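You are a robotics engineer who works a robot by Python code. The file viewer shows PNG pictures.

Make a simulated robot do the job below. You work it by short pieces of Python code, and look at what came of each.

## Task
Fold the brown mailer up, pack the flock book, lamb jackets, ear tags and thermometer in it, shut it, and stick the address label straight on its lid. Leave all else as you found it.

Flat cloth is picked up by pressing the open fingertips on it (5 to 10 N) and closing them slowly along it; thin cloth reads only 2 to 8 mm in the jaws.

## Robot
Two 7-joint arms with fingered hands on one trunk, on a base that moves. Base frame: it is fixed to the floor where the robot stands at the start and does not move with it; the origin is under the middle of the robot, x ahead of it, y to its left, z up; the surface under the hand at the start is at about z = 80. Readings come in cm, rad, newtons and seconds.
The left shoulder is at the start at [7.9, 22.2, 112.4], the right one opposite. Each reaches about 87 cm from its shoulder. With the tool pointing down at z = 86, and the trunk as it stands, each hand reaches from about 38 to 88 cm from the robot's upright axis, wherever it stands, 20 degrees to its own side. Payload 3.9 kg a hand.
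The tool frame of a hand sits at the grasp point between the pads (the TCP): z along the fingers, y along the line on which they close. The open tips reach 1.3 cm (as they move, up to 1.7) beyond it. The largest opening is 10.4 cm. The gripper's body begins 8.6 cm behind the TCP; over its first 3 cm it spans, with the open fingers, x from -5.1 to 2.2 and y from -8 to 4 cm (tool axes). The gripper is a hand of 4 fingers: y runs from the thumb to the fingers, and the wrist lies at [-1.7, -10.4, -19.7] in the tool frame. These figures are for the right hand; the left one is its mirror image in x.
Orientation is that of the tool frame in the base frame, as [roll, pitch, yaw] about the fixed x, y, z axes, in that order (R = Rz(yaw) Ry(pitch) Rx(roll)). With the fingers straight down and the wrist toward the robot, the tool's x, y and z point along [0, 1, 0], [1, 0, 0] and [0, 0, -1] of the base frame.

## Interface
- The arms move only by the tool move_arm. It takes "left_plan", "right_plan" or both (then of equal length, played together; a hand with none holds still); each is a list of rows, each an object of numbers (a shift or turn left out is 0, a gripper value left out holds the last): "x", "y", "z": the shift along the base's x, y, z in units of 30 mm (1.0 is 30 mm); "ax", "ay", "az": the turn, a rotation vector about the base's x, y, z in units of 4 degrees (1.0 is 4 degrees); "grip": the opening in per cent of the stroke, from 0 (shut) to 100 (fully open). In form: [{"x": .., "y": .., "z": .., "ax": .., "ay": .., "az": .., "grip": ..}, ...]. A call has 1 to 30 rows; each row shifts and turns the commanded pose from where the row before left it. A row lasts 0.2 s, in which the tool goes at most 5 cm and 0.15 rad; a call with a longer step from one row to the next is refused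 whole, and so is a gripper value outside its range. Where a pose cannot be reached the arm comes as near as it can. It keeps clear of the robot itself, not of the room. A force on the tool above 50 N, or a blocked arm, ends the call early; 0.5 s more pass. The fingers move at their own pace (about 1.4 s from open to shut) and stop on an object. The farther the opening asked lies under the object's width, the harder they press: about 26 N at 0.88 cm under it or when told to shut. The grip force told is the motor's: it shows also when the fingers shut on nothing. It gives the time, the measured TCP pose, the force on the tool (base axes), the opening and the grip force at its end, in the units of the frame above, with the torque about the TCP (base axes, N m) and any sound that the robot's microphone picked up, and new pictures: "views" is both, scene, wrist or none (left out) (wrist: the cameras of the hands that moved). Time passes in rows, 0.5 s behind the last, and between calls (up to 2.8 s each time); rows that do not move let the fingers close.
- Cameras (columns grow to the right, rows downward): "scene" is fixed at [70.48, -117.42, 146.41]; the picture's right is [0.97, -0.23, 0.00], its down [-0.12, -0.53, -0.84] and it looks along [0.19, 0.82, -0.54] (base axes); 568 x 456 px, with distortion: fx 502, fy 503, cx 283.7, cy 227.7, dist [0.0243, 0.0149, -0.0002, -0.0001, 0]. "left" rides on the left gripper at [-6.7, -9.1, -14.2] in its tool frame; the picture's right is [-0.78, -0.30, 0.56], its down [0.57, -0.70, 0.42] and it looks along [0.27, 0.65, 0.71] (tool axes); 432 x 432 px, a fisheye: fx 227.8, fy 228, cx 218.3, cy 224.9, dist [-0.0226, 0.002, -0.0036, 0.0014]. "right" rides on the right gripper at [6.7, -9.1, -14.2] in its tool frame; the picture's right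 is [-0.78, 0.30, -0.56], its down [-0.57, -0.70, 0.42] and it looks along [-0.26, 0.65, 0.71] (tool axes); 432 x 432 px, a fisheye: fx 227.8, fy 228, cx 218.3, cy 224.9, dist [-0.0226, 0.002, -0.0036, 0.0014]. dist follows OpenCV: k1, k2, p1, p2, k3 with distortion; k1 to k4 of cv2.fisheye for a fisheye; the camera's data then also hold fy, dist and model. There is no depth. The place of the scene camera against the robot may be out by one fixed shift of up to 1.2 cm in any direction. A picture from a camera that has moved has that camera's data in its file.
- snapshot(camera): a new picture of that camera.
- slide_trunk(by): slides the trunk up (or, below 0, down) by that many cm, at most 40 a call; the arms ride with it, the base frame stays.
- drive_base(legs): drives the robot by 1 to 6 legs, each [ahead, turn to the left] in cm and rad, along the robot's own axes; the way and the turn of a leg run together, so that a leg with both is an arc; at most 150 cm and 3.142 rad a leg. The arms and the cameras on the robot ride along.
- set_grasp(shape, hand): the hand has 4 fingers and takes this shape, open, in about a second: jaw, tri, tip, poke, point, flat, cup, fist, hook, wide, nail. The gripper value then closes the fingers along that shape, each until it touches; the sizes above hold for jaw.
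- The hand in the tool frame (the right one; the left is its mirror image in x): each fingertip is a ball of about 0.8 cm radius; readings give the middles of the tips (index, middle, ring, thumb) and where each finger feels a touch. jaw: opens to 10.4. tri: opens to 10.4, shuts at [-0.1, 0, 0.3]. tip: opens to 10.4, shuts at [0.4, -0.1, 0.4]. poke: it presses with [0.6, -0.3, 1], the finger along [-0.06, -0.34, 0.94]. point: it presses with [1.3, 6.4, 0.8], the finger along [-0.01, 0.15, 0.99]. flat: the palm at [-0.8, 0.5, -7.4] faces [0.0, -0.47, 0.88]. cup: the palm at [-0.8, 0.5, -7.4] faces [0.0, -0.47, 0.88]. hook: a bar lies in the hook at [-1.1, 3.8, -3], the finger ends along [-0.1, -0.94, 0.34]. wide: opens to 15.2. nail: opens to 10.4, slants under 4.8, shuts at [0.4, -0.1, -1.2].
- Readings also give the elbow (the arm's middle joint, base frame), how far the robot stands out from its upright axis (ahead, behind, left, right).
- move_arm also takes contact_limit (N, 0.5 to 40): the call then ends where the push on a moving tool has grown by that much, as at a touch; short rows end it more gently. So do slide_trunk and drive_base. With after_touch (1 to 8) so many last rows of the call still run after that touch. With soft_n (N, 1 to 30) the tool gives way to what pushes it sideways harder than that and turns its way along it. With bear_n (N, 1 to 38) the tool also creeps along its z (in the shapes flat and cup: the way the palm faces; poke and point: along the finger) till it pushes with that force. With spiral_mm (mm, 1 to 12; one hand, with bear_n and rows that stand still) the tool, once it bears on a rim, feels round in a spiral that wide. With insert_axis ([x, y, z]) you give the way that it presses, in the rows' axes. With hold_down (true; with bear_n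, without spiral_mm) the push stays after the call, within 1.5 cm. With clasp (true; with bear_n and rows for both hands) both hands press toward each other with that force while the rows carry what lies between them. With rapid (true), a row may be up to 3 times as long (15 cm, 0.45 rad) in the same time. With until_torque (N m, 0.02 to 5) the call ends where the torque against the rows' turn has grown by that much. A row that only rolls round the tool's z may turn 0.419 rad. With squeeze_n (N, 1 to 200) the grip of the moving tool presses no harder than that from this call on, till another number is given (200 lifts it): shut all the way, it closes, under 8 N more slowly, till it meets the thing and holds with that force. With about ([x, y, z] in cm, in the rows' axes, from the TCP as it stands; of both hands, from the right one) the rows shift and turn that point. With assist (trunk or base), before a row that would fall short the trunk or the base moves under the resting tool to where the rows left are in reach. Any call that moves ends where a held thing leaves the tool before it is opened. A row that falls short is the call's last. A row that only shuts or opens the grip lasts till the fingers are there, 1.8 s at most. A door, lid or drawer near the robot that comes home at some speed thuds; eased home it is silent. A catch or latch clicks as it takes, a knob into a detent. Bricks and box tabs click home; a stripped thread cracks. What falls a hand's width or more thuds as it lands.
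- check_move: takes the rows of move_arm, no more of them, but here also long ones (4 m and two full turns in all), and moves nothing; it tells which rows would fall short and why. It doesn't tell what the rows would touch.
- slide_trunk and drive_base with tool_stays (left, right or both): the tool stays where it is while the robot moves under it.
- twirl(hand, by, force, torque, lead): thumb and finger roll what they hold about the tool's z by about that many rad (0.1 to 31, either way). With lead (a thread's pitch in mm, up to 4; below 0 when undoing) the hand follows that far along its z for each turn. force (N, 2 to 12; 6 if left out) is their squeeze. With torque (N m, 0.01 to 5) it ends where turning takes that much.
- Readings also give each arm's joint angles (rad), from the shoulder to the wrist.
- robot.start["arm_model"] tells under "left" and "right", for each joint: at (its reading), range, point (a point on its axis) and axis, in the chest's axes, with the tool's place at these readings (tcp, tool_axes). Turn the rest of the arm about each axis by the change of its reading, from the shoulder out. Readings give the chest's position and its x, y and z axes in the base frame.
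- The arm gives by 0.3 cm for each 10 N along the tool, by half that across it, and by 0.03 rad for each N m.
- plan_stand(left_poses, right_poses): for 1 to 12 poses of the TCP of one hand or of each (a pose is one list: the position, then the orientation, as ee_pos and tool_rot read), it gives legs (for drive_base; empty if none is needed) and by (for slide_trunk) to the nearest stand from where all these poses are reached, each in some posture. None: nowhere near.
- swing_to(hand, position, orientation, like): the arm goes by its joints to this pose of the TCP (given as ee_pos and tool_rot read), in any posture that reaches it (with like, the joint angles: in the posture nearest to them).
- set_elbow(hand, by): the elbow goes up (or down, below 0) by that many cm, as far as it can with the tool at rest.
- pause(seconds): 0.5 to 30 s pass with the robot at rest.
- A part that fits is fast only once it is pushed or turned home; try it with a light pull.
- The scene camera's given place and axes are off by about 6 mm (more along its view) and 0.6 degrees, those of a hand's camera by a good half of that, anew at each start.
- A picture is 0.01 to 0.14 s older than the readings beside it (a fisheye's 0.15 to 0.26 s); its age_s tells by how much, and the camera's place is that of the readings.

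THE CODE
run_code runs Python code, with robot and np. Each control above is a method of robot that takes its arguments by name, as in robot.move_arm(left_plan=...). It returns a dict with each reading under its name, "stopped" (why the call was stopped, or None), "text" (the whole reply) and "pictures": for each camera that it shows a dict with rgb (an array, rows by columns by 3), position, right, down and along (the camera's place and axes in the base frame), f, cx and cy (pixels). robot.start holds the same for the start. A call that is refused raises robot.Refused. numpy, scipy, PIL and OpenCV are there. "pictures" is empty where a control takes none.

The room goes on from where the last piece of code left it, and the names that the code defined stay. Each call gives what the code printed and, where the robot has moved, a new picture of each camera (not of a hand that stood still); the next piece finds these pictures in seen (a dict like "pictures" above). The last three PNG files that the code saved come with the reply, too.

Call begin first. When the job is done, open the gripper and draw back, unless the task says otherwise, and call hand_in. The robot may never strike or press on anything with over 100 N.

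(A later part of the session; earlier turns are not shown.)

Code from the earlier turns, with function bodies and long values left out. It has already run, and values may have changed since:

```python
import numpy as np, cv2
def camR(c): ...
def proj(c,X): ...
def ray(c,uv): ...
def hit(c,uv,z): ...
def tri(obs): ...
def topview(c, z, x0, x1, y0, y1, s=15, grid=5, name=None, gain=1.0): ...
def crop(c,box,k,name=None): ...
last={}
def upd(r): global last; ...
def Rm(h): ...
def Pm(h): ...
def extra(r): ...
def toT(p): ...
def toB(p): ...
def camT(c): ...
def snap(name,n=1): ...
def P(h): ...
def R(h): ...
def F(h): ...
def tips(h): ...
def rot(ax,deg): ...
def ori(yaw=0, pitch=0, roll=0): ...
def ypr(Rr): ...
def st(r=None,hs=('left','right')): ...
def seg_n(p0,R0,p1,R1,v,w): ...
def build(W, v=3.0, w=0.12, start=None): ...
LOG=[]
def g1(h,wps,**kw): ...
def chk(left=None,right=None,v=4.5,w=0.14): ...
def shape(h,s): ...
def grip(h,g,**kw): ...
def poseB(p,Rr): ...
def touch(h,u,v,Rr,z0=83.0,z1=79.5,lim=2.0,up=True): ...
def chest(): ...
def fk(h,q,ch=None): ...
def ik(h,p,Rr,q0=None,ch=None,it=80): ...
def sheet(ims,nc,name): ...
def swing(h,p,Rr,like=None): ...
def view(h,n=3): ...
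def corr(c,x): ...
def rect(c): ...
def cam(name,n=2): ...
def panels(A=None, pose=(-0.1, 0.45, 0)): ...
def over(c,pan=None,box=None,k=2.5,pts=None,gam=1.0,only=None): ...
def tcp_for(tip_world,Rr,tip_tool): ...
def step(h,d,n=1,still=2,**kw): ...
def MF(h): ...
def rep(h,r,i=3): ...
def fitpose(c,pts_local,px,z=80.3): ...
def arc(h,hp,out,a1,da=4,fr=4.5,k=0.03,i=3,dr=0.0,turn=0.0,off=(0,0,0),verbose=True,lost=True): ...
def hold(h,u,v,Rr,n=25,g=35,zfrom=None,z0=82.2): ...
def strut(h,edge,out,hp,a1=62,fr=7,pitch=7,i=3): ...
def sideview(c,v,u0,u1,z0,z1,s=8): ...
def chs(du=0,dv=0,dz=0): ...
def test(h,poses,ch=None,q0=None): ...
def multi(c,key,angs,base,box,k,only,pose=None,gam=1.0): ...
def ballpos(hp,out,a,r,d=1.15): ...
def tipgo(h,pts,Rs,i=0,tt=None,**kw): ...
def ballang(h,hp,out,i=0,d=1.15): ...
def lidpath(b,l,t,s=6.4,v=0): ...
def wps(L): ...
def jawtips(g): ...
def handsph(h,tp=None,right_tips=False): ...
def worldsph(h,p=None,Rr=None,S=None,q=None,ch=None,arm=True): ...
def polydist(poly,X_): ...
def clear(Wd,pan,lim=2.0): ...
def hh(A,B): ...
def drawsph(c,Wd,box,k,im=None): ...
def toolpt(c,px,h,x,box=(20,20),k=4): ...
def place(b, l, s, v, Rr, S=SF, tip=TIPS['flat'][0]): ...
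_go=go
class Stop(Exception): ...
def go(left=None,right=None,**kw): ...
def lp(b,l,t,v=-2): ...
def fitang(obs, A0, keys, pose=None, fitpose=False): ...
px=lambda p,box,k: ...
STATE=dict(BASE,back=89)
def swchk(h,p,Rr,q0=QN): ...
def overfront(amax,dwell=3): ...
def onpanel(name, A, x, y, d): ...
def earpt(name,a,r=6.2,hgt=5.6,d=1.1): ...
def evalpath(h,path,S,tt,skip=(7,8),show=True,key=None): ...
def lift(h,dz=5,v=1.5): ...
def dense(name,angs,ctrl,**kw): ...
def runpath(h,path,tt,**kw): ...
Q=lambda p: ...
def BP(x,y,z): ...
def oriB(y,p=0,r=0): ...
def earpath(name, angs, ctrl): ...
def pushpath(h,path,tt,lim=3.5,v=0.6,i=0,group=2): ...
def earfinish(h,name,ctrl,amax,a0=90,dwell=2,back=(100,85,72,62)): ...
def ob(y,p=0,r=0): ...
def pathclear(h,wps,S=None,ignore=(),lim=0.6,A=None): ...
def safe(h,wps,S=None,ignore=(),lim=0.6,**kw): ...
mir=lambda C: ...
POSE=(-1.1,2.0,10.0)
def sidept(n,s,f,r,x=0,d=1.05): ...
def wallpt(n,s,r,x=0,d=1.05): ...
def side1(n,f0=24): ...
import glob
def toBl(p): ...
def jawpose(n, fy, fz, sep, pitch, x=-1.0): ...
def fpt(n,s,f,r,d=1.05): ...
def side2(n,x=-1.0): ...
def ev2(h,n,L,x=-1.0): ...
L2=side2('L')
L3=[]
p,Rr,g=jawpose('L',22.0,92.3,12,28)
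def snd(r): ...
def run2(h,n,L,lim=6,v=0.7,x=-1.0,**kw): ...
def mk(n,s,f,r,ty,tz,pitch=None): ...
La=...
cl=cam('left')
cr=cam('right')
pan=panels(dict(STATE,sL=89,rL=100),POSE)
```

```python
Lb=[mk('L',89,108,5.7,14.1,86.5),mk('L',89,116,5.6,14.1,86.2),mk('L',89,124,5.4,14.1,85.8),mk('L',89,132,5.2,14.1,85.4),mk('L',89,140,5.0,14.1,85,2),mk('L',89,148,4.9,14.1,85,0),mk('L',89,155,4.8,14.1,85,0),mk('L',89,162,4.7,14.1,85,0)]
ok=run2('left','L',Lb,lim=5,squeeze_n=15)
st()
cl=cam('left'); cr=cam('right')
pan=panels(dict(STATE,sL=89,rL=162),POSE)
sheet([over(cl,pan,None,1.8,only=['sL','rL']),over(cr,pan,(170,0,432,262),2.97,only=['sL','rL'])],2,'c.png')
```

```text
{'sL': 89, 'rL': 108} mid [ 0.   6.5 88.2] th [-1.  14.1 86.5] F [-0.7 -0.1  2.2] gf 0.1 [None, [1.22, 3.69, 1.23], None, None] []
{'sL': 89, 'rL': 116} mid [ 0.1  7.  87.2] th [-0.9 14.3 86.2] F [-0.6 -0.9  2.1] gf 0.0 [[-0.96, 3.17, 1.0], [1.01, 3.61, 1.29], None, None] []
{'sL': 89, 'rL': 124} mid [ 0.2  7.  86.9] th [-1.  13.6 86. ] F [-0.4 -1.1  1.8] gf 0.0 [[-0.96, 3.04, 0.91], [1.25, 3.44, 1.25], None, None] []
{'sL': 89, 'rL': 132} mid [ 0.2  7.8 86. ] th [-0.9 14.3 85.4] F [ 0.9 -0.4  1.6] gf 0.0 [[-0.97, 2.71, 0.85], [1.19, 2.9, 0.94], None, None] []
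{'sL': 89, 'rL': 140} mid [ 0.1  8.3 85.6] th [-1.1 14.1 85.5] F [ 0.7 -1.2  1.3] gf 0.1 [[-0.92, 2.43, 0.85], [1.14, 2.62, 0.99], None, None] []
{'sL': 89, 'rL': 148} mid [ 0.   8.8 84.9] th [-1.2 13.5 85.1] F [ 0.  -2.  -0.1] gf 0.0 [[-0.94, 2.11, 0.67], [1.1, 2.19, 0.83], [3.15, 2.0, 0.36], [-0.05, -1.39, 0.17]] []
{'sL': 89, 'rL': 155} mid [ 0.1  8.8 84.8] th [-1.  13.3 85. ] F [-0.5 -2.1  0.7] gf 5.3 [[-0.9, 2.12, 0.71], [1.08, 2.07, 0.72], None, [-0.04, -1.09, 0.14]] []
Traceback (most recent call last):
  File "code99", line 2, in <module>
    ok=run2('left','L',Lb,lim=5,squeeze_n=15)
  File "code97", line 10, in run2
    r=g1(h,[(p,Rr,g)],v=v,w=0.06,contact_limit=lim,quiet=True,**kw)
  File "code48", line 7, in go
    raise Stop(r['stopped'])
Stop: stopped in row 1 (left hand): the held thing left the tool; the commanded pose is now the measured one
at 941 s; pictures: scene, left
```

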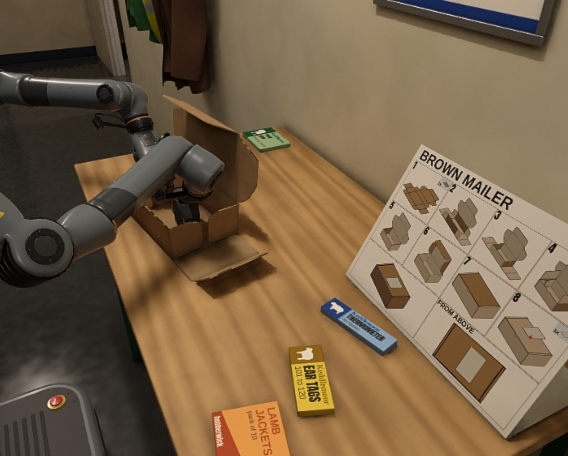

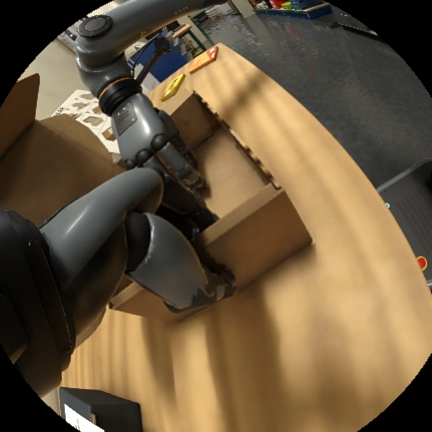

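```python
st(); print(LOG[-1])
print(np.array([toBl(t) for t in tips('left')]))
cl=cam('left'); cr=cam('right',4)
pan=panels(dict(STATE,sL=89,rL=162),POSE)
sheet([over(cl,pan,None,1.8,only=['sL','floor']),over(cr,pan,(170,0,432,262),2.97,only=['rL'],gam=0.7)],2,'c.png')
```

```text
left [-4.23 13.76 84.87] ypr [-80.2  -0.1  -0.2] F [-0.2 -1.3 -0.1] open 2.66 gf 10.7 jaw
  right [-0.72 -3.67 81.41] ypr [90.2  0.5 -0.1] F [-0.7  2.  23.4] open 3.55 gf 0.4 jaw
time: 941.0
left_ee_pos: [64.18, -2.11, 84.87]
left_tool_rot: [-3.139, 0.004, 0.407]
left_contact_force: [0.1, -1.3, -0.1]
left_wrist_torque: [0.01, 0.01, -0.02]
left_opening: 2.66
left_gripper_force: 10.7
left_shape: jaw
left_fingertips: [[-0.96, 2.07, 0.39], [1.08, 2.2, 0.24], [3.0, 2.19, -0.07], [-0.05, -1.26, 0.07]]
left_touch: [[-0.94, 1.53, 0.65], [1.11, 1.47, 0.51], -, [-0.13, -0.58, 0.1]]
left_joint angles: [0.454, 0.826, -0.682, 1.833, 1.337, -1.121, -0.726]
left_elbow: [28.05, 18.04, 106.93]
right_ee_pos: [71.66, -18.24, 81.41]
right_tool_rot: [3.132, 0.002, -2.903]
right_contact_force: [-1.2, 1.8, 23.4]
right_still pressing with: 22
right_wrist_torque: [0.0, 0.21, 0.03]
right_opening: 3.55
right_gripper_force: 0.4
right_shape: jaw
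right_fingertips: [[0.9, 2.63, 0.28], [-1.14, 2.58, 0.27], [-3.15, 2.72, 0.08], [0.05, -1.92, 0.14]]
right_touch: [[1.41, 2.61, 1.23], [-0.97, 2.33, 1.23], -, [0.5, -2.17, 1.2]]
right_joint angles: [0.483, 0.403, -0.559, 1.531, 1.121, -1.309, -0.941]
right_elbow: [48.99, -50.88, 101.5]
left joints allow a turn about the tool's z of: [2.793, -2.793]
trunk travel left (down, up): [-69.5, 24.5]
robot x, y, heading: [17.97, -27.34, 0.264]
stands out: [60.1, 24.2, 49.2, 38.6]
chest position: [17.85, -27.22, 124.31]
chest axes: [[0.966, 0.2585, 0.0023], [-0.2585, 0.966, -0.0006], [-0.0024, -0.0001, 1.0]]
stopped in row 1 (left hand): the held thing left the tool; the commanded pose is now the measured one
[[-2.   10.05 84.48]
 [ 0.04  9.92 84.62]
 [ 1.96  9.92 84.92]
 [-1.08 13.38 84.8 ]]
at 941 s; pictures: c.png
```

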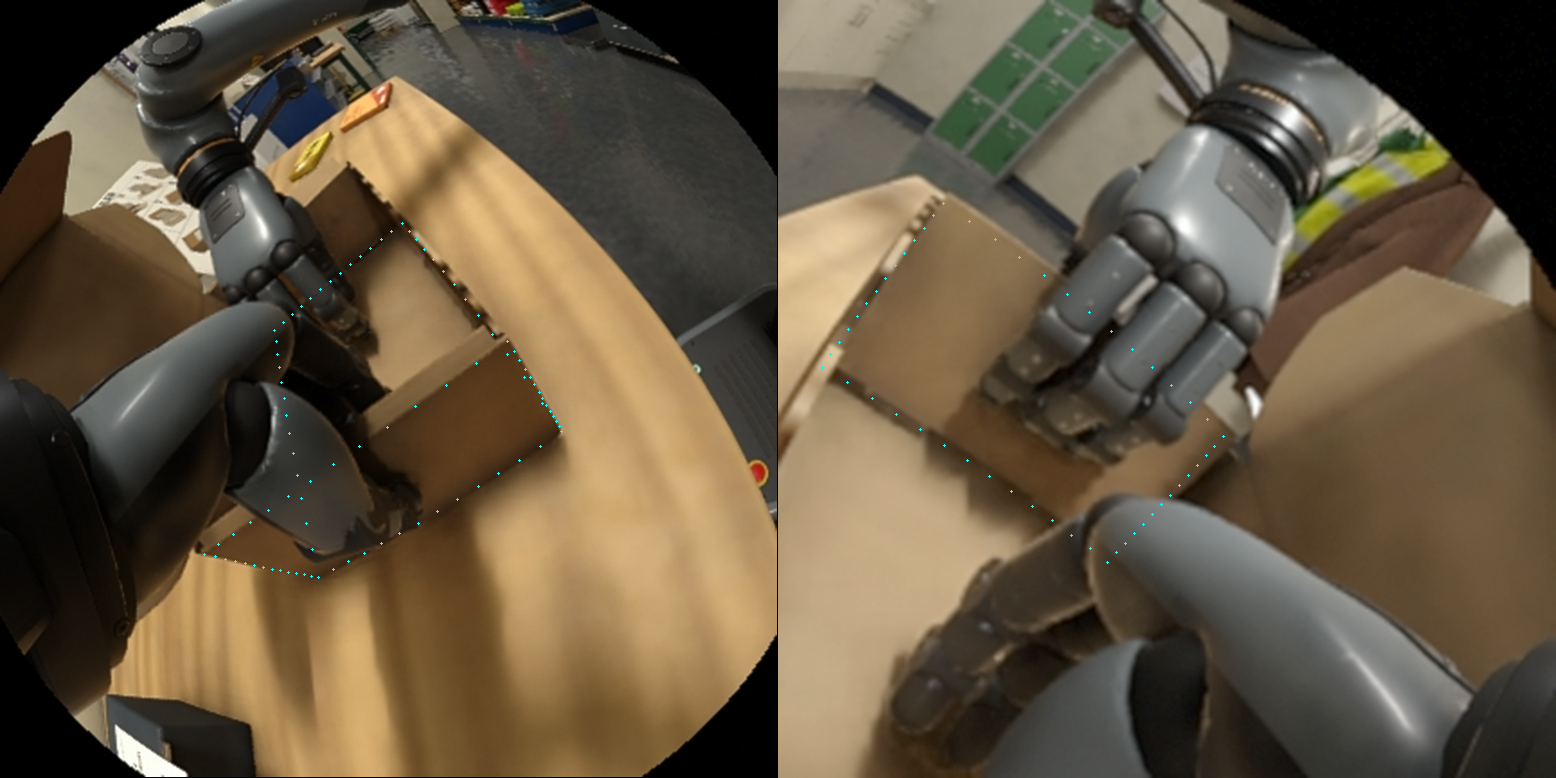

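```python
def rp(h,r):
    tb=np.array([toBl(t) for t in tips(h)])
    print('t',r['time'],'mid',tb[1].round(1),'th',tb[3].round(1),'F',(F(h)@rot('z',POSE[2])).round(1),'open',last[h+'_opening'],'gf',last[h+'_gripper_force'],extra(r))
h='left'
r=_go(left=[(BP(-1,12.5,84.7),ob(-90,0))],v=0.3,quiet=True); rp(h,r)
r=upd(robot.move_arm(left_plan=[{'grip':0.}]+[{}]*4,squeeze_n=15)); rp(h,r)
cl=cam('left'); cr=cam('right',4)
pan=panels(dict(STATE,sL=90,rL=180),POSE)
sheet([over(cl,pan,None,1.8,only=['sL','floor']),over(cr,pan,(170,0,432,262),2.97,only=['rL'],gam=0.7)],2,'c.png')
```

```text
t 942.4 mid [ 0.1 10.  84.4] th [-1.1 14.4 84.5] F [-0.  -2.5  1.1] open 2.63 gf 0.1 left_touch: [[-0.91, 1.58, 0.5], [1.11, 1.59, 0.55], -, -] | right_still pressing with: 22 | right_touch: [[1.46, 2.6, 1.19], [-1.04, 2.29, 1.13], -, [0.5, -2.03, 1.26]] | left joints allow a turn about the tool's z of: [2.793, -2.793] | stopped in row 2 (left hand): the held thing left the tool; the commanded pose is now the measured one
t 944.6 mid [ 0.1 11.  84.2] th [-1.  13.3 84.4] F [-0.8  4.   0.8] open 1.42 gf 14.9 left_mean force: [-0.19, 0.26, 0.49] | left_touch: [[-0.77, 1.13, 0.43], [1.12, 1.1, 0.42], [3.04, 1.06, -0.03], [0.02, -0.1, 0.24]] | right_mean force: [-0.72, 3.28, 22.94] | right_still pressing with: 22 | right_touch: [[1.38, 2.57, 1.19], [-0.96, 2.31, 1.17], -, [0.47, -2.23, 1.17]] | left joints allow a turn about the tool's z of: [2.793, -2.793]
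at 945 s; pictures: scene, left, c.png
```

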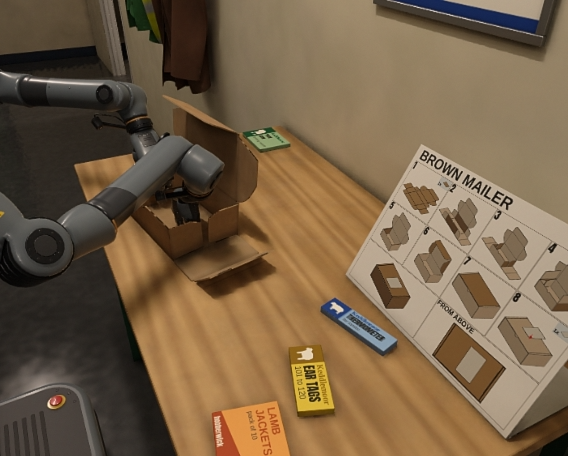

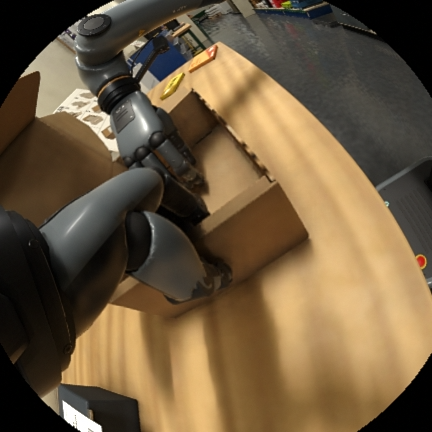

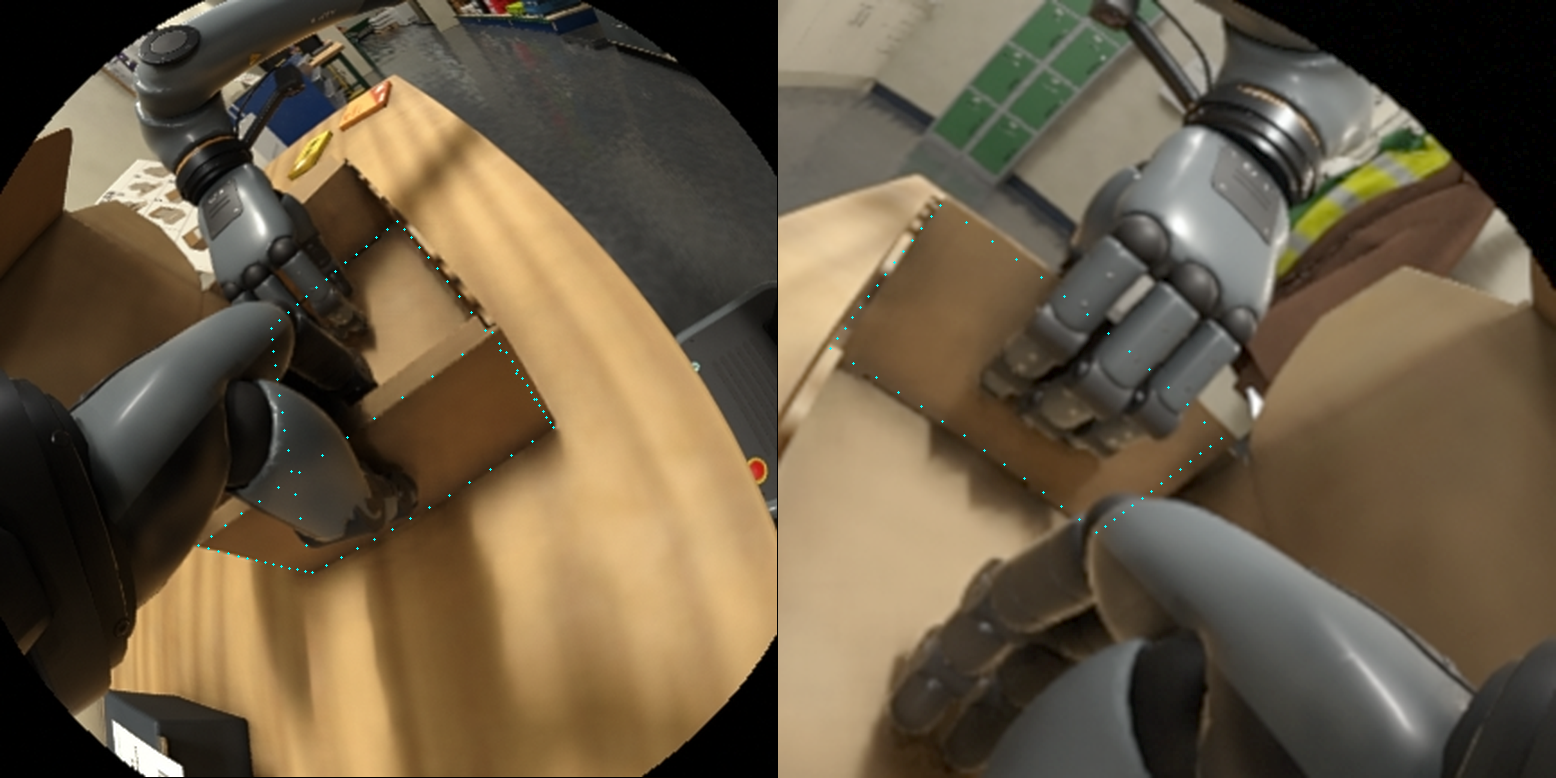

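```python
r=upd(robot.move_arm(left_plan=[{'grip':0.}]+[{}]*6,squeeze_n=26)); rp(h,r)
print(r['text'][-600:])
cl=cam('left'); cr=cam('right',4)
sheet([crop(cl,(100,140,330,370),3.4),over(cr,None,(220,40,400,220),4.3,gam=0.6)],2,'c.png')
```

```text
t 946.1 mid [ 0.2 11.1 84.2] th [-0.9 13.1 84.4] F [-0.4  5.6  0.3] open 1.16 gf 25.8 left_mean force: [-2.61, 4.7, 0.03] | left_touch: [[-0.86, 0.91, 0.28], [1.11, 0.93, 0.3], [3.08, 0.93, 0.05], [0.03, 0.0, 0.12]] | right_mean force: [-0.75, 2.56, 23.13] | right_still pressing with: 22 | right_touch: [[1.37, 2.61, 1.21], [-1.03, 2.32, 1.16], -, [0.51, -2.27, 1.23]] | left joints allow a turn about the tool's z of: [2.793, -2.793]
ht_fingertips: [[0.87, 2.55, 0.3], [-1.11, 2.48, 0.3], [-3.15, 2.72, 0.08], [0.05, -1.92, 0.14]]
right_touch: [[1.37, 2.61, 1.21], [-1.03, 2.32, 1.16], -, [0.51, -2.27, 1.23]]
right_joint angles: [0.483, 0.405, -0.559, 1.531, 1.121, -1.309, -0.941]
right_elbow: [48.99, -50.88, 101.5]
left joints allow a turn about the tool's z of: [2.793, -2.793]
trunk travel left (down, up): [-69.5, 24.5]
robot x, y, heading: [17.97, -27.34, 0.264]
stands out: [60.1, 24.2, 49.5, 38.5]
chest position: [17.97, -27.03, 124.2]
chest axes: [[0.966, 0.2587, 0.0024], [-0.2587, 0.966, -0.0016], [-0.0027, 0.001, 1.0]]
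at 946 s; pictures: scene, c.png
```

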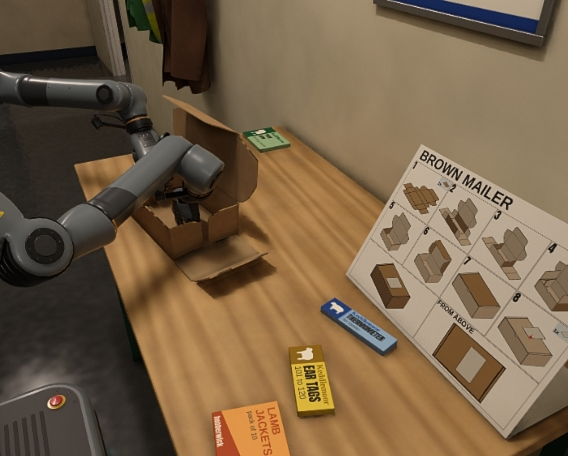

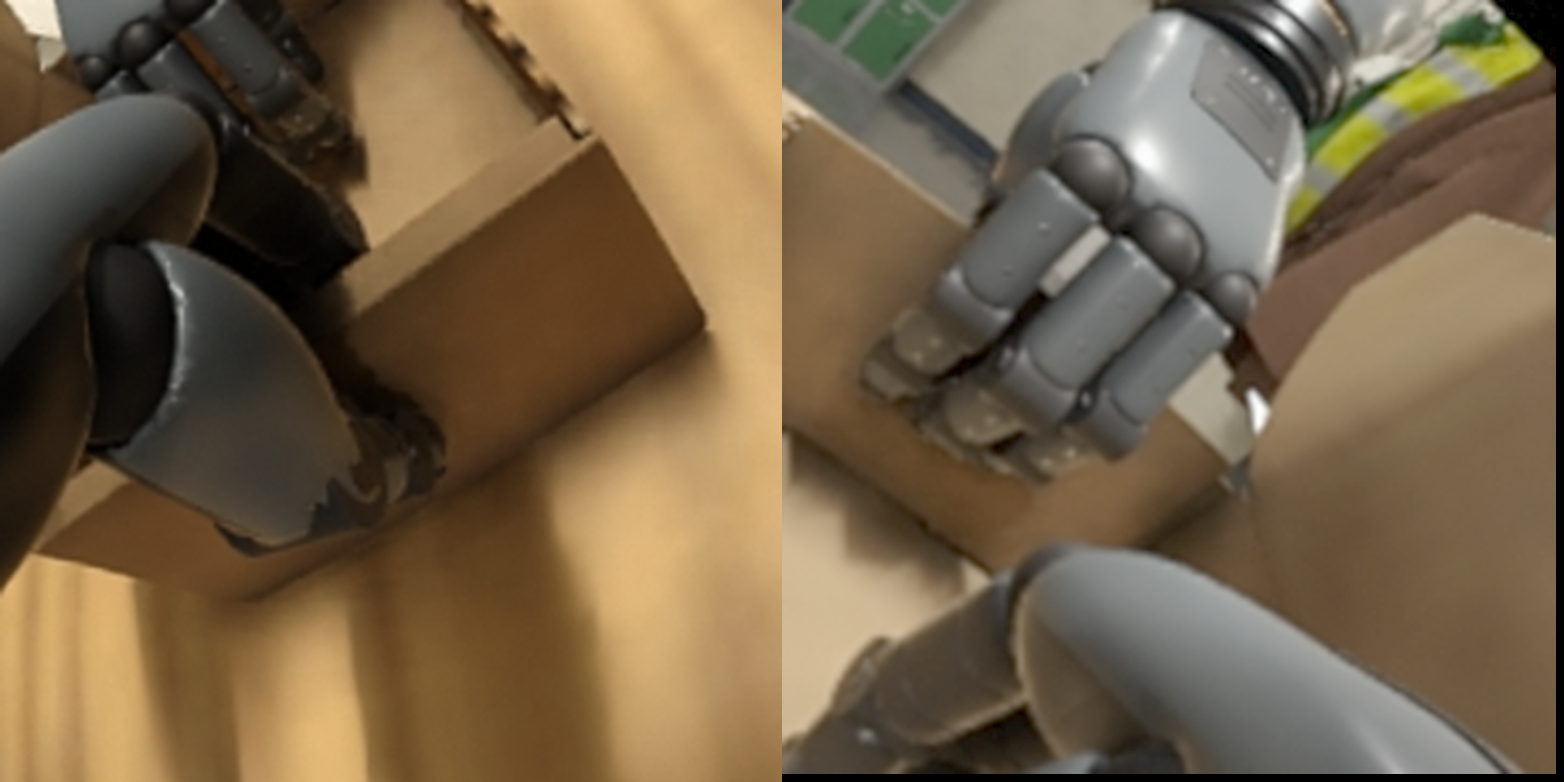

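```python
for i,t in enumerate(LOG):
    for l in t.split('\n'):
        if any(w in l.lower() for w in('click','sound','heard','thud')): print(i,len(LOG),l)
print(toBl(P('left')))
p=toBl(P('left'))
for dy in (0.25,0.25):
    p=toBl(P('left'))
    r=_go(left=[(BP(p[0],p[1]+dy,p[2]),None),None,None],v=0.3,quiet=True); rp(h,r)
```

```text
[-0.95 12.63 84.56]
t 946.9 mid [ 0.2 11.  84.2] th [-0.9 13.1 84.5] F [-0.3  2.5  0.9] open 1.15 gf 26.3 left_mean force: [-1.69, 2.69, -0.09] | left_touch: [[-0.85, 0.97, 0.27], [1.16, 1.02, 0.26], [3.12, 1.03, 0.02], [-0.04, 0.04, 0.01]] | right_mean force: [-1.33, 3.32, 23.5] | right_still pressing with: 22 | right_touch: [[1.43, 2.64, 1.29], [-1.0, 2.27, 1.19], -, [0.44, -2.22, 1.25]] | left joints allow a turn about the tool's z of: [2.793, -2.793]
t 948.4 mid [ 0.2 11.2 84.4] th [-0.9 13.3 84.7] F [-1.3 -2.4 -4.2] open 1.09 gf 26.0 left_mean force: [-0.75, -1.45, -0.86] | left_touch: [[-0.78, 1.04, 0.27], [1.11, 0.97, 0.28], [3.03, 0.98, 0.02], [0.03, 0.17, 0.06]] | right_mean force: [-1.31, 3.41, 23.51] | right_still pressing with: 22 | right_touch: [[1.36, 2.66, 1.24], [-0.98, 2.25, 1.24], -, [0.51, -2.19, 1.31]] | left joints allow a turn about the tool's z of: [2.793, -2.793]
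at 948 s; pictures: scene
```

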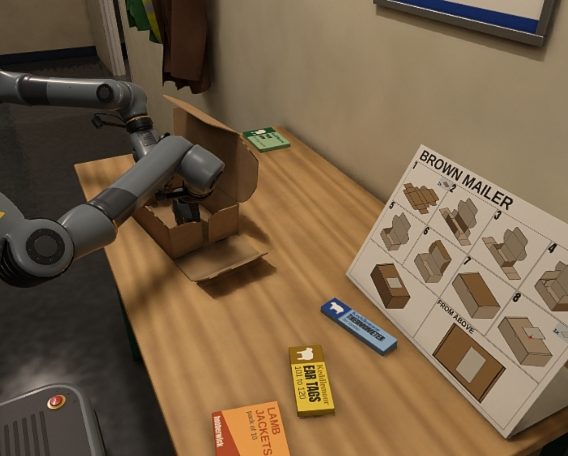

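```python
r=upd(robot.move_arm(left_plan=[{}]*8,bear_n=8)); rp(h,r)
r=upd(robot.move_arm(left_plan=[{'grip':0.}]+[{}]*6,squeeze_n=40)); rp(h,r)
cl=cam('left'); cr=cam('right',4)
sheet([crop(cl,(100,140,330,370),3.4),over(cr,None,(180,40,360,220),4.3,gam=0.6)],2,'c.png')
```

```text
t 950.1 mid [ 0.2 11.  84.3] th [-0.9 13.1 84.5] F [-3.4  0.9  8.6] open 1.09 gf 25.6 left_mean force: [-3.09, -0.9, 5.85] | left_touch: [[-0.79, 0.99, 0.31], [1.16, 1.05, 0.3], [3.08, 1.05, -0.11], [0.04, 0.1, 0.13]] | right_mean force: [1.65, 4.61, 21.47] | right_still pressing with: 22 | right_touch: [[1.34, 2.57, 1.14], [-0.98, 2.26, 1.17], -, [0.46, -2.13, 1.18]] | left joints allow a turn about the tool's z of: [2.793, -2.793]
t 951.6 mid [ 0.2 11.  84.3] th [-0.9 13.1 84.5] F [-3.4  0.7  7. ] open 1.09 gf 26.3 left_mean force: [-3.16, -0.56, 8.03] | left_touch: [[-0.77, 0.89, 0.32], [1.11, 1.02, 0.31], [3.15, 1.0, -0.08], [-0.01, 0.1, 0.08]] | right_mean force: [2.02, 5.57, 22.32] | right_still pressing with: 22 | right_touch: [[1.43, 2.73, 1.18], [-0.85, 2.38, 1.24], -, [0.47, -2.05, 1.23]] | left joints allow a turn about the tool's z of: [2.793, -2.793]
at 952 s; pictures: scene, c.png
```

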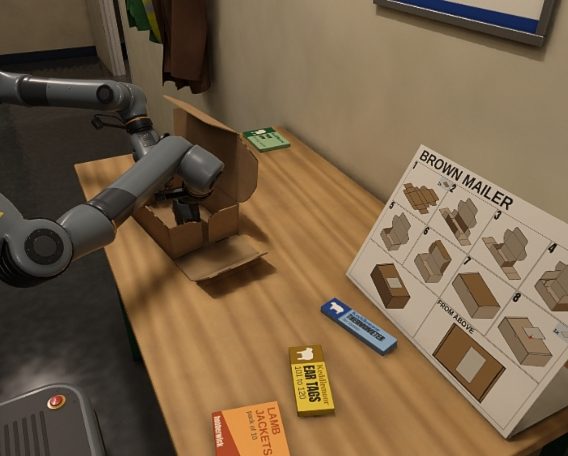

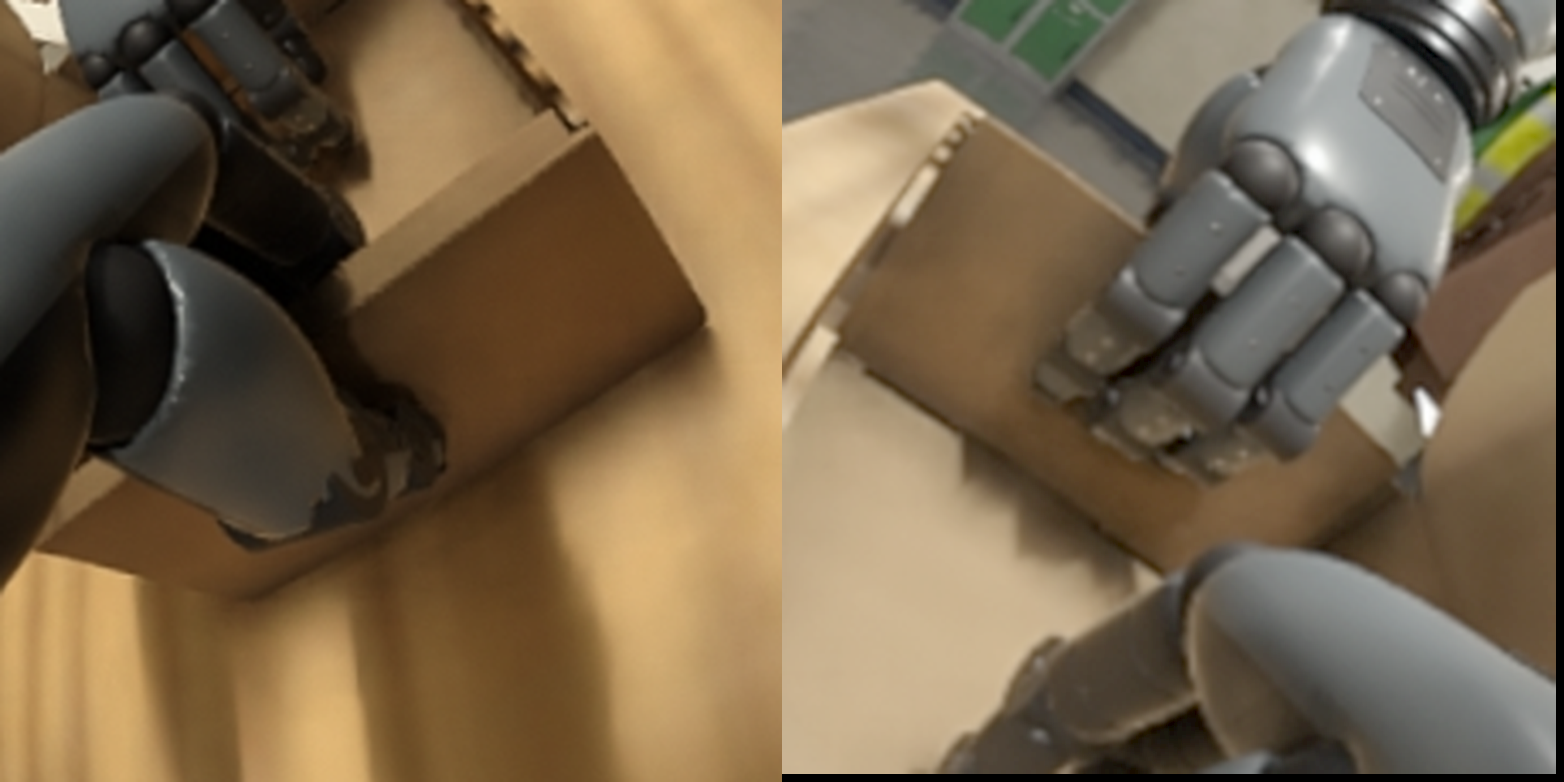

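```python
p=toBl(P('left'))
r=_go(left=[(BP(p[0],p[1],p[2]+0.2),None)],v=0.3,quiet=True); rp(h,r)
r=upd(robot.move_arm(left_plan=[{'grip':22.}]+[{}]*3)); rp(h,r)
r=upd(robot.move_arm(left_plan=[{'grip':35.}]+[{}]*3)); rp(h,r)
cl=cam('left'); cr=cam('right',4)
sheet([crop(cl,(100,140,330,370),3.4),over(cr,None,(180,40,360,220),4.3,gam=0.6)],2,'c.png')
```

```text
t 952.0 mid [ 0.2 11.  84.3] th [-0.8 13.1 84.6] F [-5.   1.5  5.2] open 1.05 gf 25.4 left_touch: [[-0.76, 0.95, 0.26], [1.11, 0.94, 0.3], [3.04, 1.01, -0.03], [-0.05, 0.08, 0.1]] | right_still pressing with: 22 | right_touch: [[1.42, 2.6, 1.21], [-0.85, 2.29, 1.17], -, [0.51, -2.1, 1.2]] | left joints allow a turn about the tool's z of: [2.793, -2.793]
t 955.0 mid [ 0.2 10.7 84.1] th [-0.8 14.8 84.2] F [ 0.4 -1.5  0.6] open 2.53 gf 0.0 left_mean force: [-0.04, -0.89, 0.46] | left_touch: [[-0.84, 1.42, 0.46], [1.14, 1.38, 0.59], [3.17, 1.26, 0.05], -] | right_mean force: [-0.09, 4.72, 22.93] | right_still pressing with: 22 | right_touch: [[1.46, 2.59, 1.21], [-0.98, 2.22, 1.18], -, [0.47, -2.03, 1.24]] | left joints allow a turn about the tool's z of: [2.793, -2.793]
t 957.0 mid [ 0. 10. 84.] th [-0.9 15.3 84. ] F [ 0.2 -1.3  1.3] open 3.68 gf 0.1 left_mean force: [0.51, -1.05, 0.51] | left_touch: [[-0.84, 1.95, 0.54], [1.14, 1.84, 0.53], -, -] | right_mean force: [0.14, 4.49, 22.1] | right_still pressing with: 22 | right_touch: [[1.45, 2.59, 1.2], [-1.03, 2.24, 1.2], -, [0.48, -2.12, 1.13]] | left joints allow a turn about the tool's z of: [2.793, -2.793]
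at 957 s; pictures: scene, left, c.png
```

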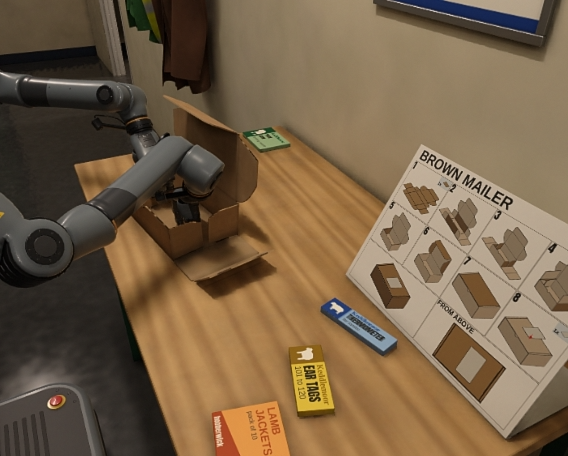

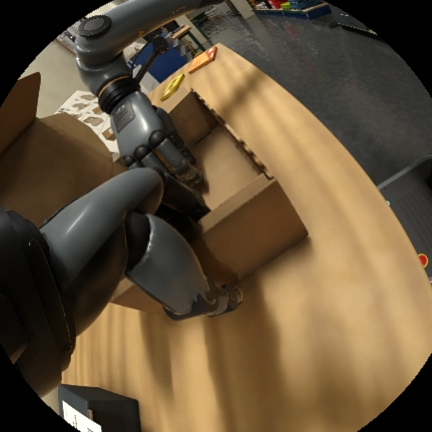

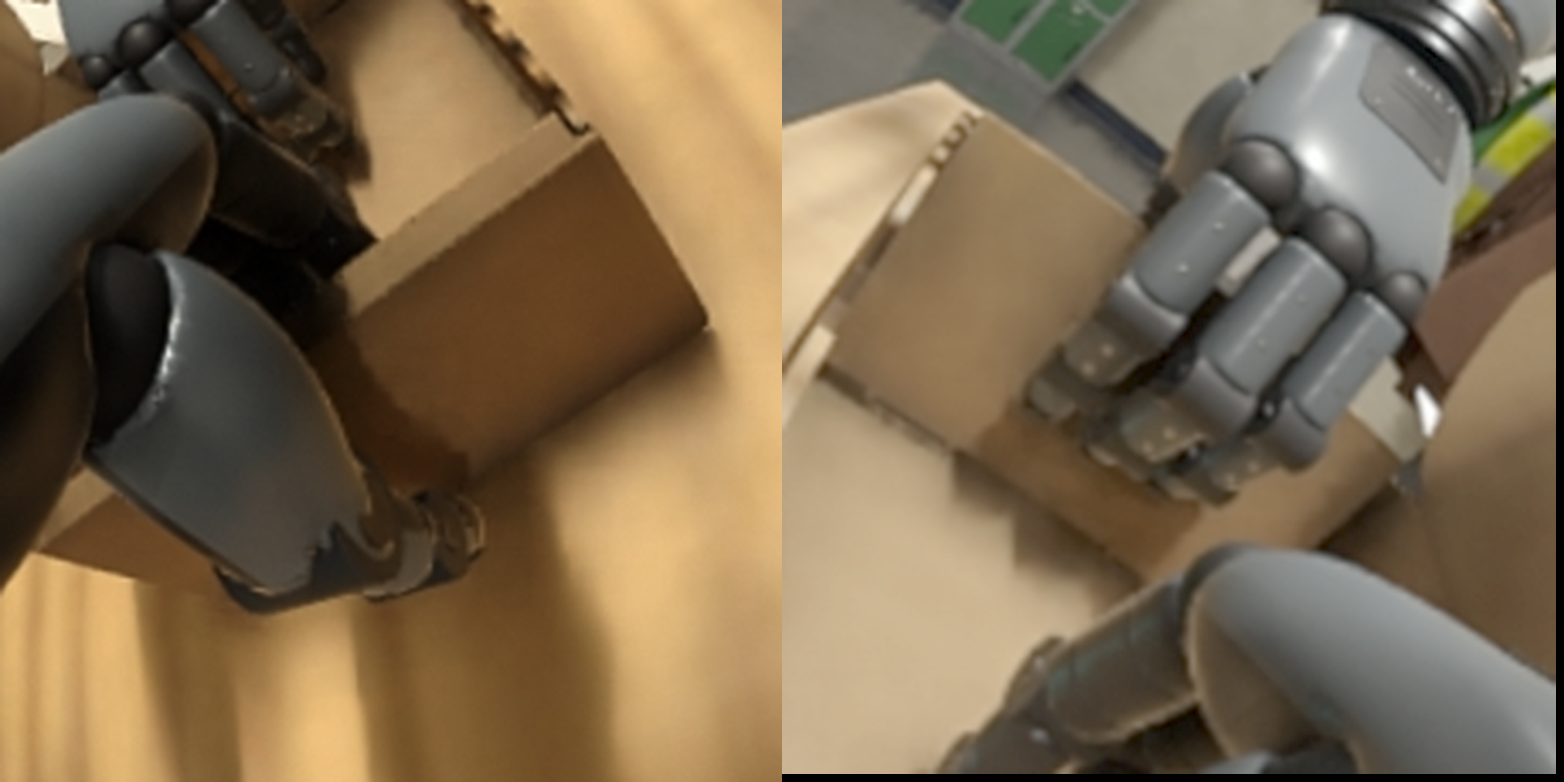

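```python
cl=cam('left',8); cr=cam('right',8)
sheet([over(cl,None,(235,155,315,245),9,gam=0.7),over(cr,None,(175,105,275,195),8,gam=0.7)],2,'c.png')
print(sorted(glob.glob('*.png')))
cs=cam('scene',10)
crop(cs,(370,195,470,295),9,'a.png')
```

```text
['a.png', 'b.png', 'blank.png', 'board.png', 'board2.png', 'c.png', 's.png', 'sh.png', 'sh0.png', 'sh1.png', 't1.png', 't2.png', 't3.png']
at 957 s; pictures: c.png, a.png
```

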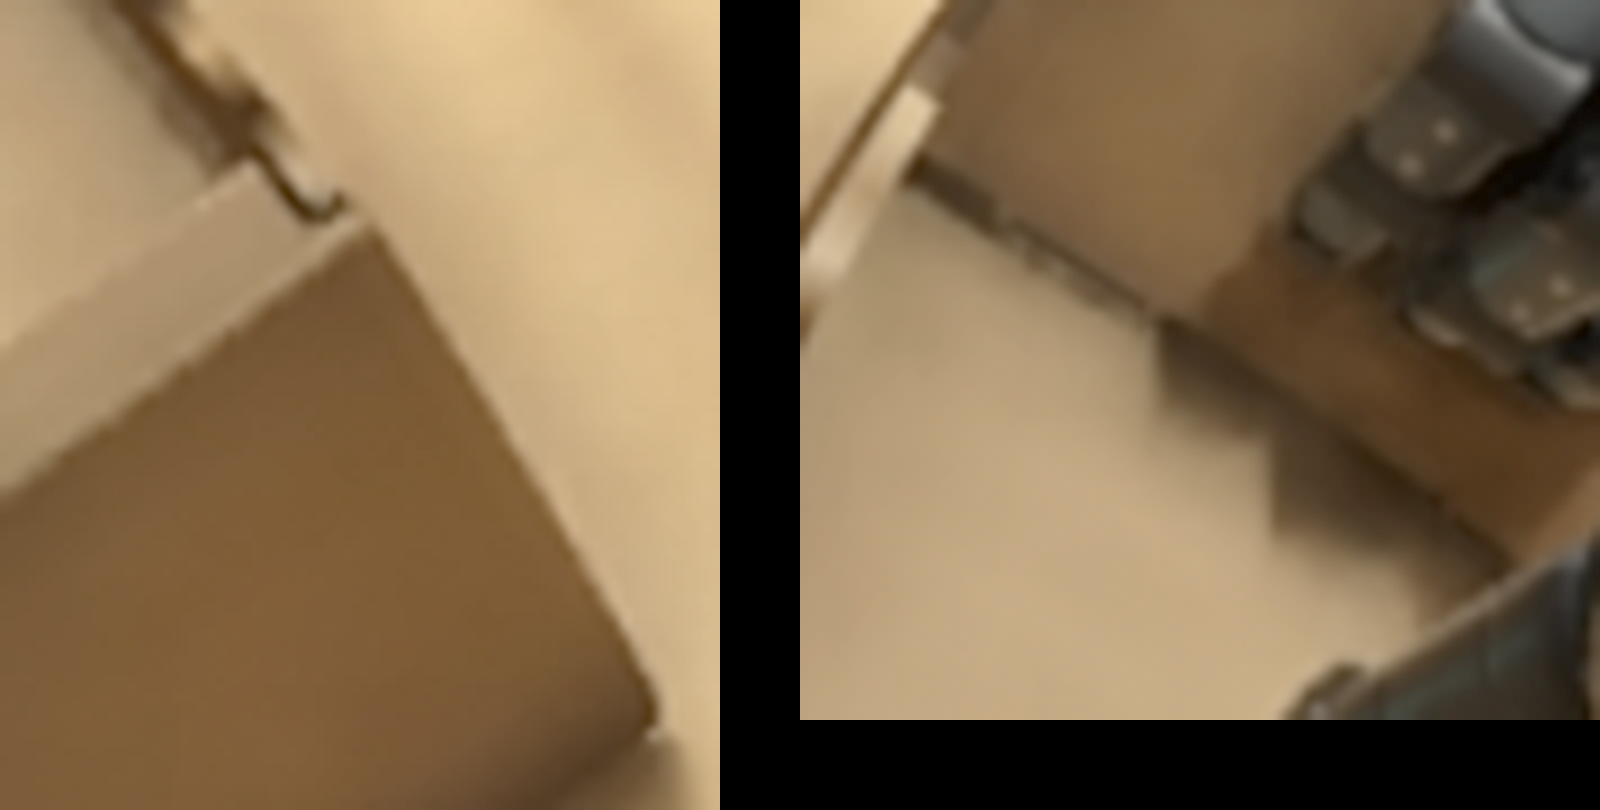

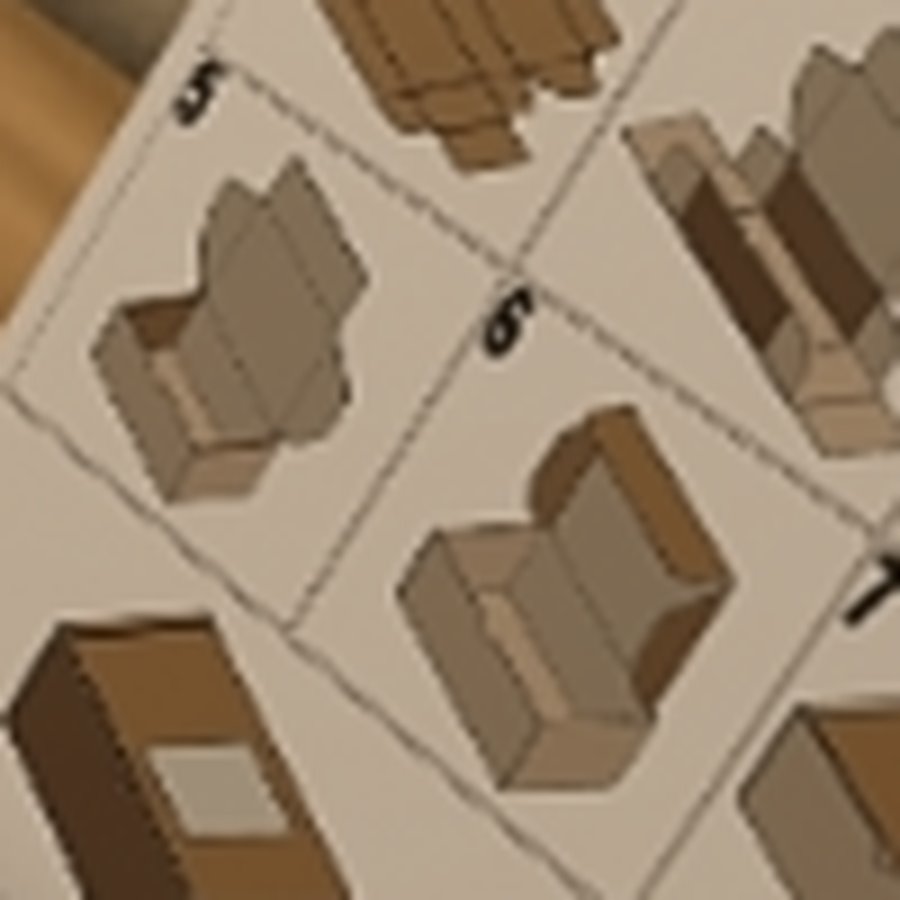

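```python
r=upd(robot.move_arm(left_plan=[{'grip':20.}]+[{}]*2,squeeze_n=26)); rp(h,r)
r=_go(left=[(BP(-1,12.7,83.3),ob(-90,0))],v=0.4,quiet=True,contact_limit=6); rp(h,r)
r=_go(left=[(BP(-1,12.7,82.3),ob(-90,0))],v=0.3,quiet=True,contact_limit=6); rp(h,r)
cl=cam('left',4); cr=cam('right',4)
sheet([crop(cl,(100,140,330,370),3.4),over(cr,None,(180,40,360,220),4.3,gam=0.6)],2,'c.png')
```

```text
t 959.4 mid [ 0.3 10.7 83.9] th [-0.9 14.5 84. ] F [ 0.6 -1.3  1.7] open 2.13 gf 0.1 left_mean force: [0.11, -0.75, 0.15] | left_touch: [-, [1.17, 1.23, 0.51], -, -] | right_mean force: [-0.39, 4.52, 22.05] | right_still pressing with: 22 | right_touch: [[1.38, 2.61, 1.14], [-0.97, 2.31, 1.15], -, [0.52, -2.02, 1.16]] | left joints allow a turn about the tool's z of: [2.793, -2.793] | stopped in row 3 (left hand): the held thing left the tool; the commanded pose is now the measured one
t 960.3 mid [ 0.1 10.9 82.8] th [-1.2 14.6 82.8] F [ 0.1 -1.7  0.9] open 2.13 gf 0.0 left_touch: [[-0.77, 1.23, 0.39], [1.04, 1.16, 0.48], -, -] | right_still pressing with: 22 | right_touch: [[1.36, 2.64, 1.21], [-1.04, 2.31, 1.24], -, [0.49, -2.11, 1.18]] | left joints allow a turn about the tool's z of: [2.793, -2.793]
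t 961.4 mid [ 0.2 11.  82.1] th [-1.1 14.8 82.1] F [ 0.  -1.7  1.3] open 2.09 gf 0.0 left_touch: [[-0.74, 1.05, 0.4], [1.09, 1.07, 0.42], -, -] | right_still pressing with: 22 | right_touch: [[1.4, 2.57, 1.2], [-0.96, 2.36, 1.2], -, [0.5, -2.02, 1.25]] | left joints allow a turn about the tool's z of: [2.793, -2.793]
at 961 s; pictures: scene, left, c.png
```

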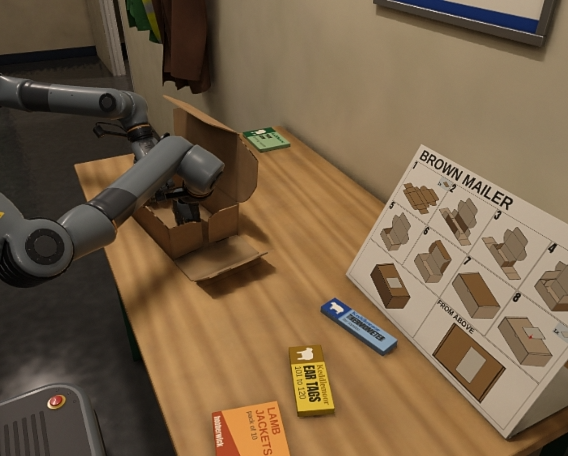

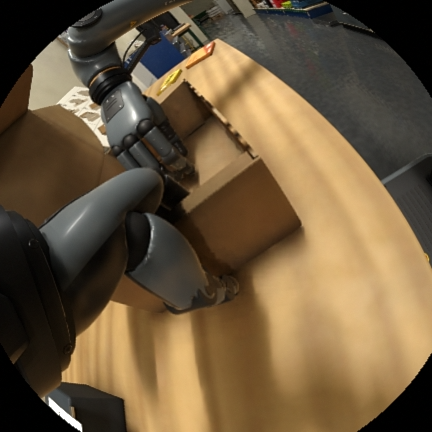

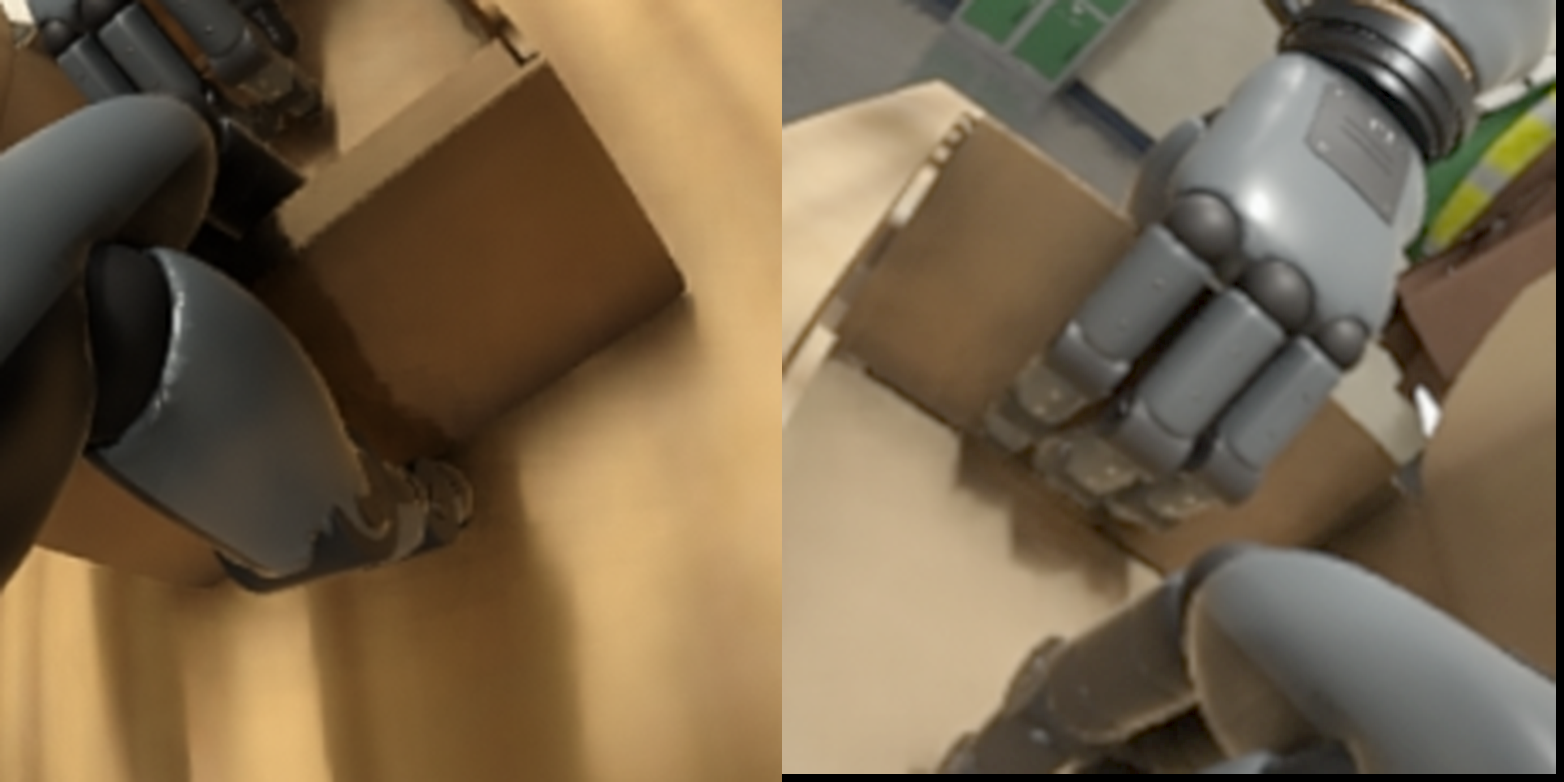

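```python
r=_go(left=[(BP(-1,12.9,82.3),ob(-90,0))],v=0.1,quiet=True,contact_limit=6); rp(h,r)
r=upd(robot.move_arm(left_plan=[{'grip':0.}]+[{}]*4,squeeze_n=30)); rp(h,r)
cl=cam('left',4); cr=cam('right',4)
sheet([crop(cl,(100,140,330,370),3.4),over(cr,None,(180,40,360,220),4.3,gam=0.6)],2,'c.png')
```

```text
t 962.2 mid [ 0.2 11.2 81.9] th [-1.  14.9 81.9] F [ 1.4 -3.1  1.2] open 2.14 gf 0.1 left_touch: [[-0.81, 1.17, 0.5], [1.18, 1.23, 0.37], -, -] | right_still pressing with: 22 | right_touch: [[1.44, 2.63, 1.15], [-0.97, 2.34, 1.2], -, [0.45, -2.06, 1.17]] | left joints allow a turn about the tool's z of: [2.793, -2.793]
t 964.9 mid [ 0.  11.2 81.8] th [-1.1 13.1 82. ] F [-1.5 -2.1 -1. ] open 1.16 gf 25.9 left_mean force: [0.79, -1.81, 0.71] | left_touch: [[-0.75, 1.22, 0.31], [1.07, 1.25, 0.4], [3.05, 1.23, 0.03], [-0.05, 0.21, 0.1]] | right_mean force: [0.04, 4.43, 22.27] | right_still pressing with: 22 | right_touch: [[1.42, 2.73, 1.19], [-0.92, 2.3, 1.18], -, [0.43, -2.13, 1.18]] | left joints allow a turn about the tool's z of: [2.793, -2.793]
at 965 s; pictures: scene, left, c.png
```

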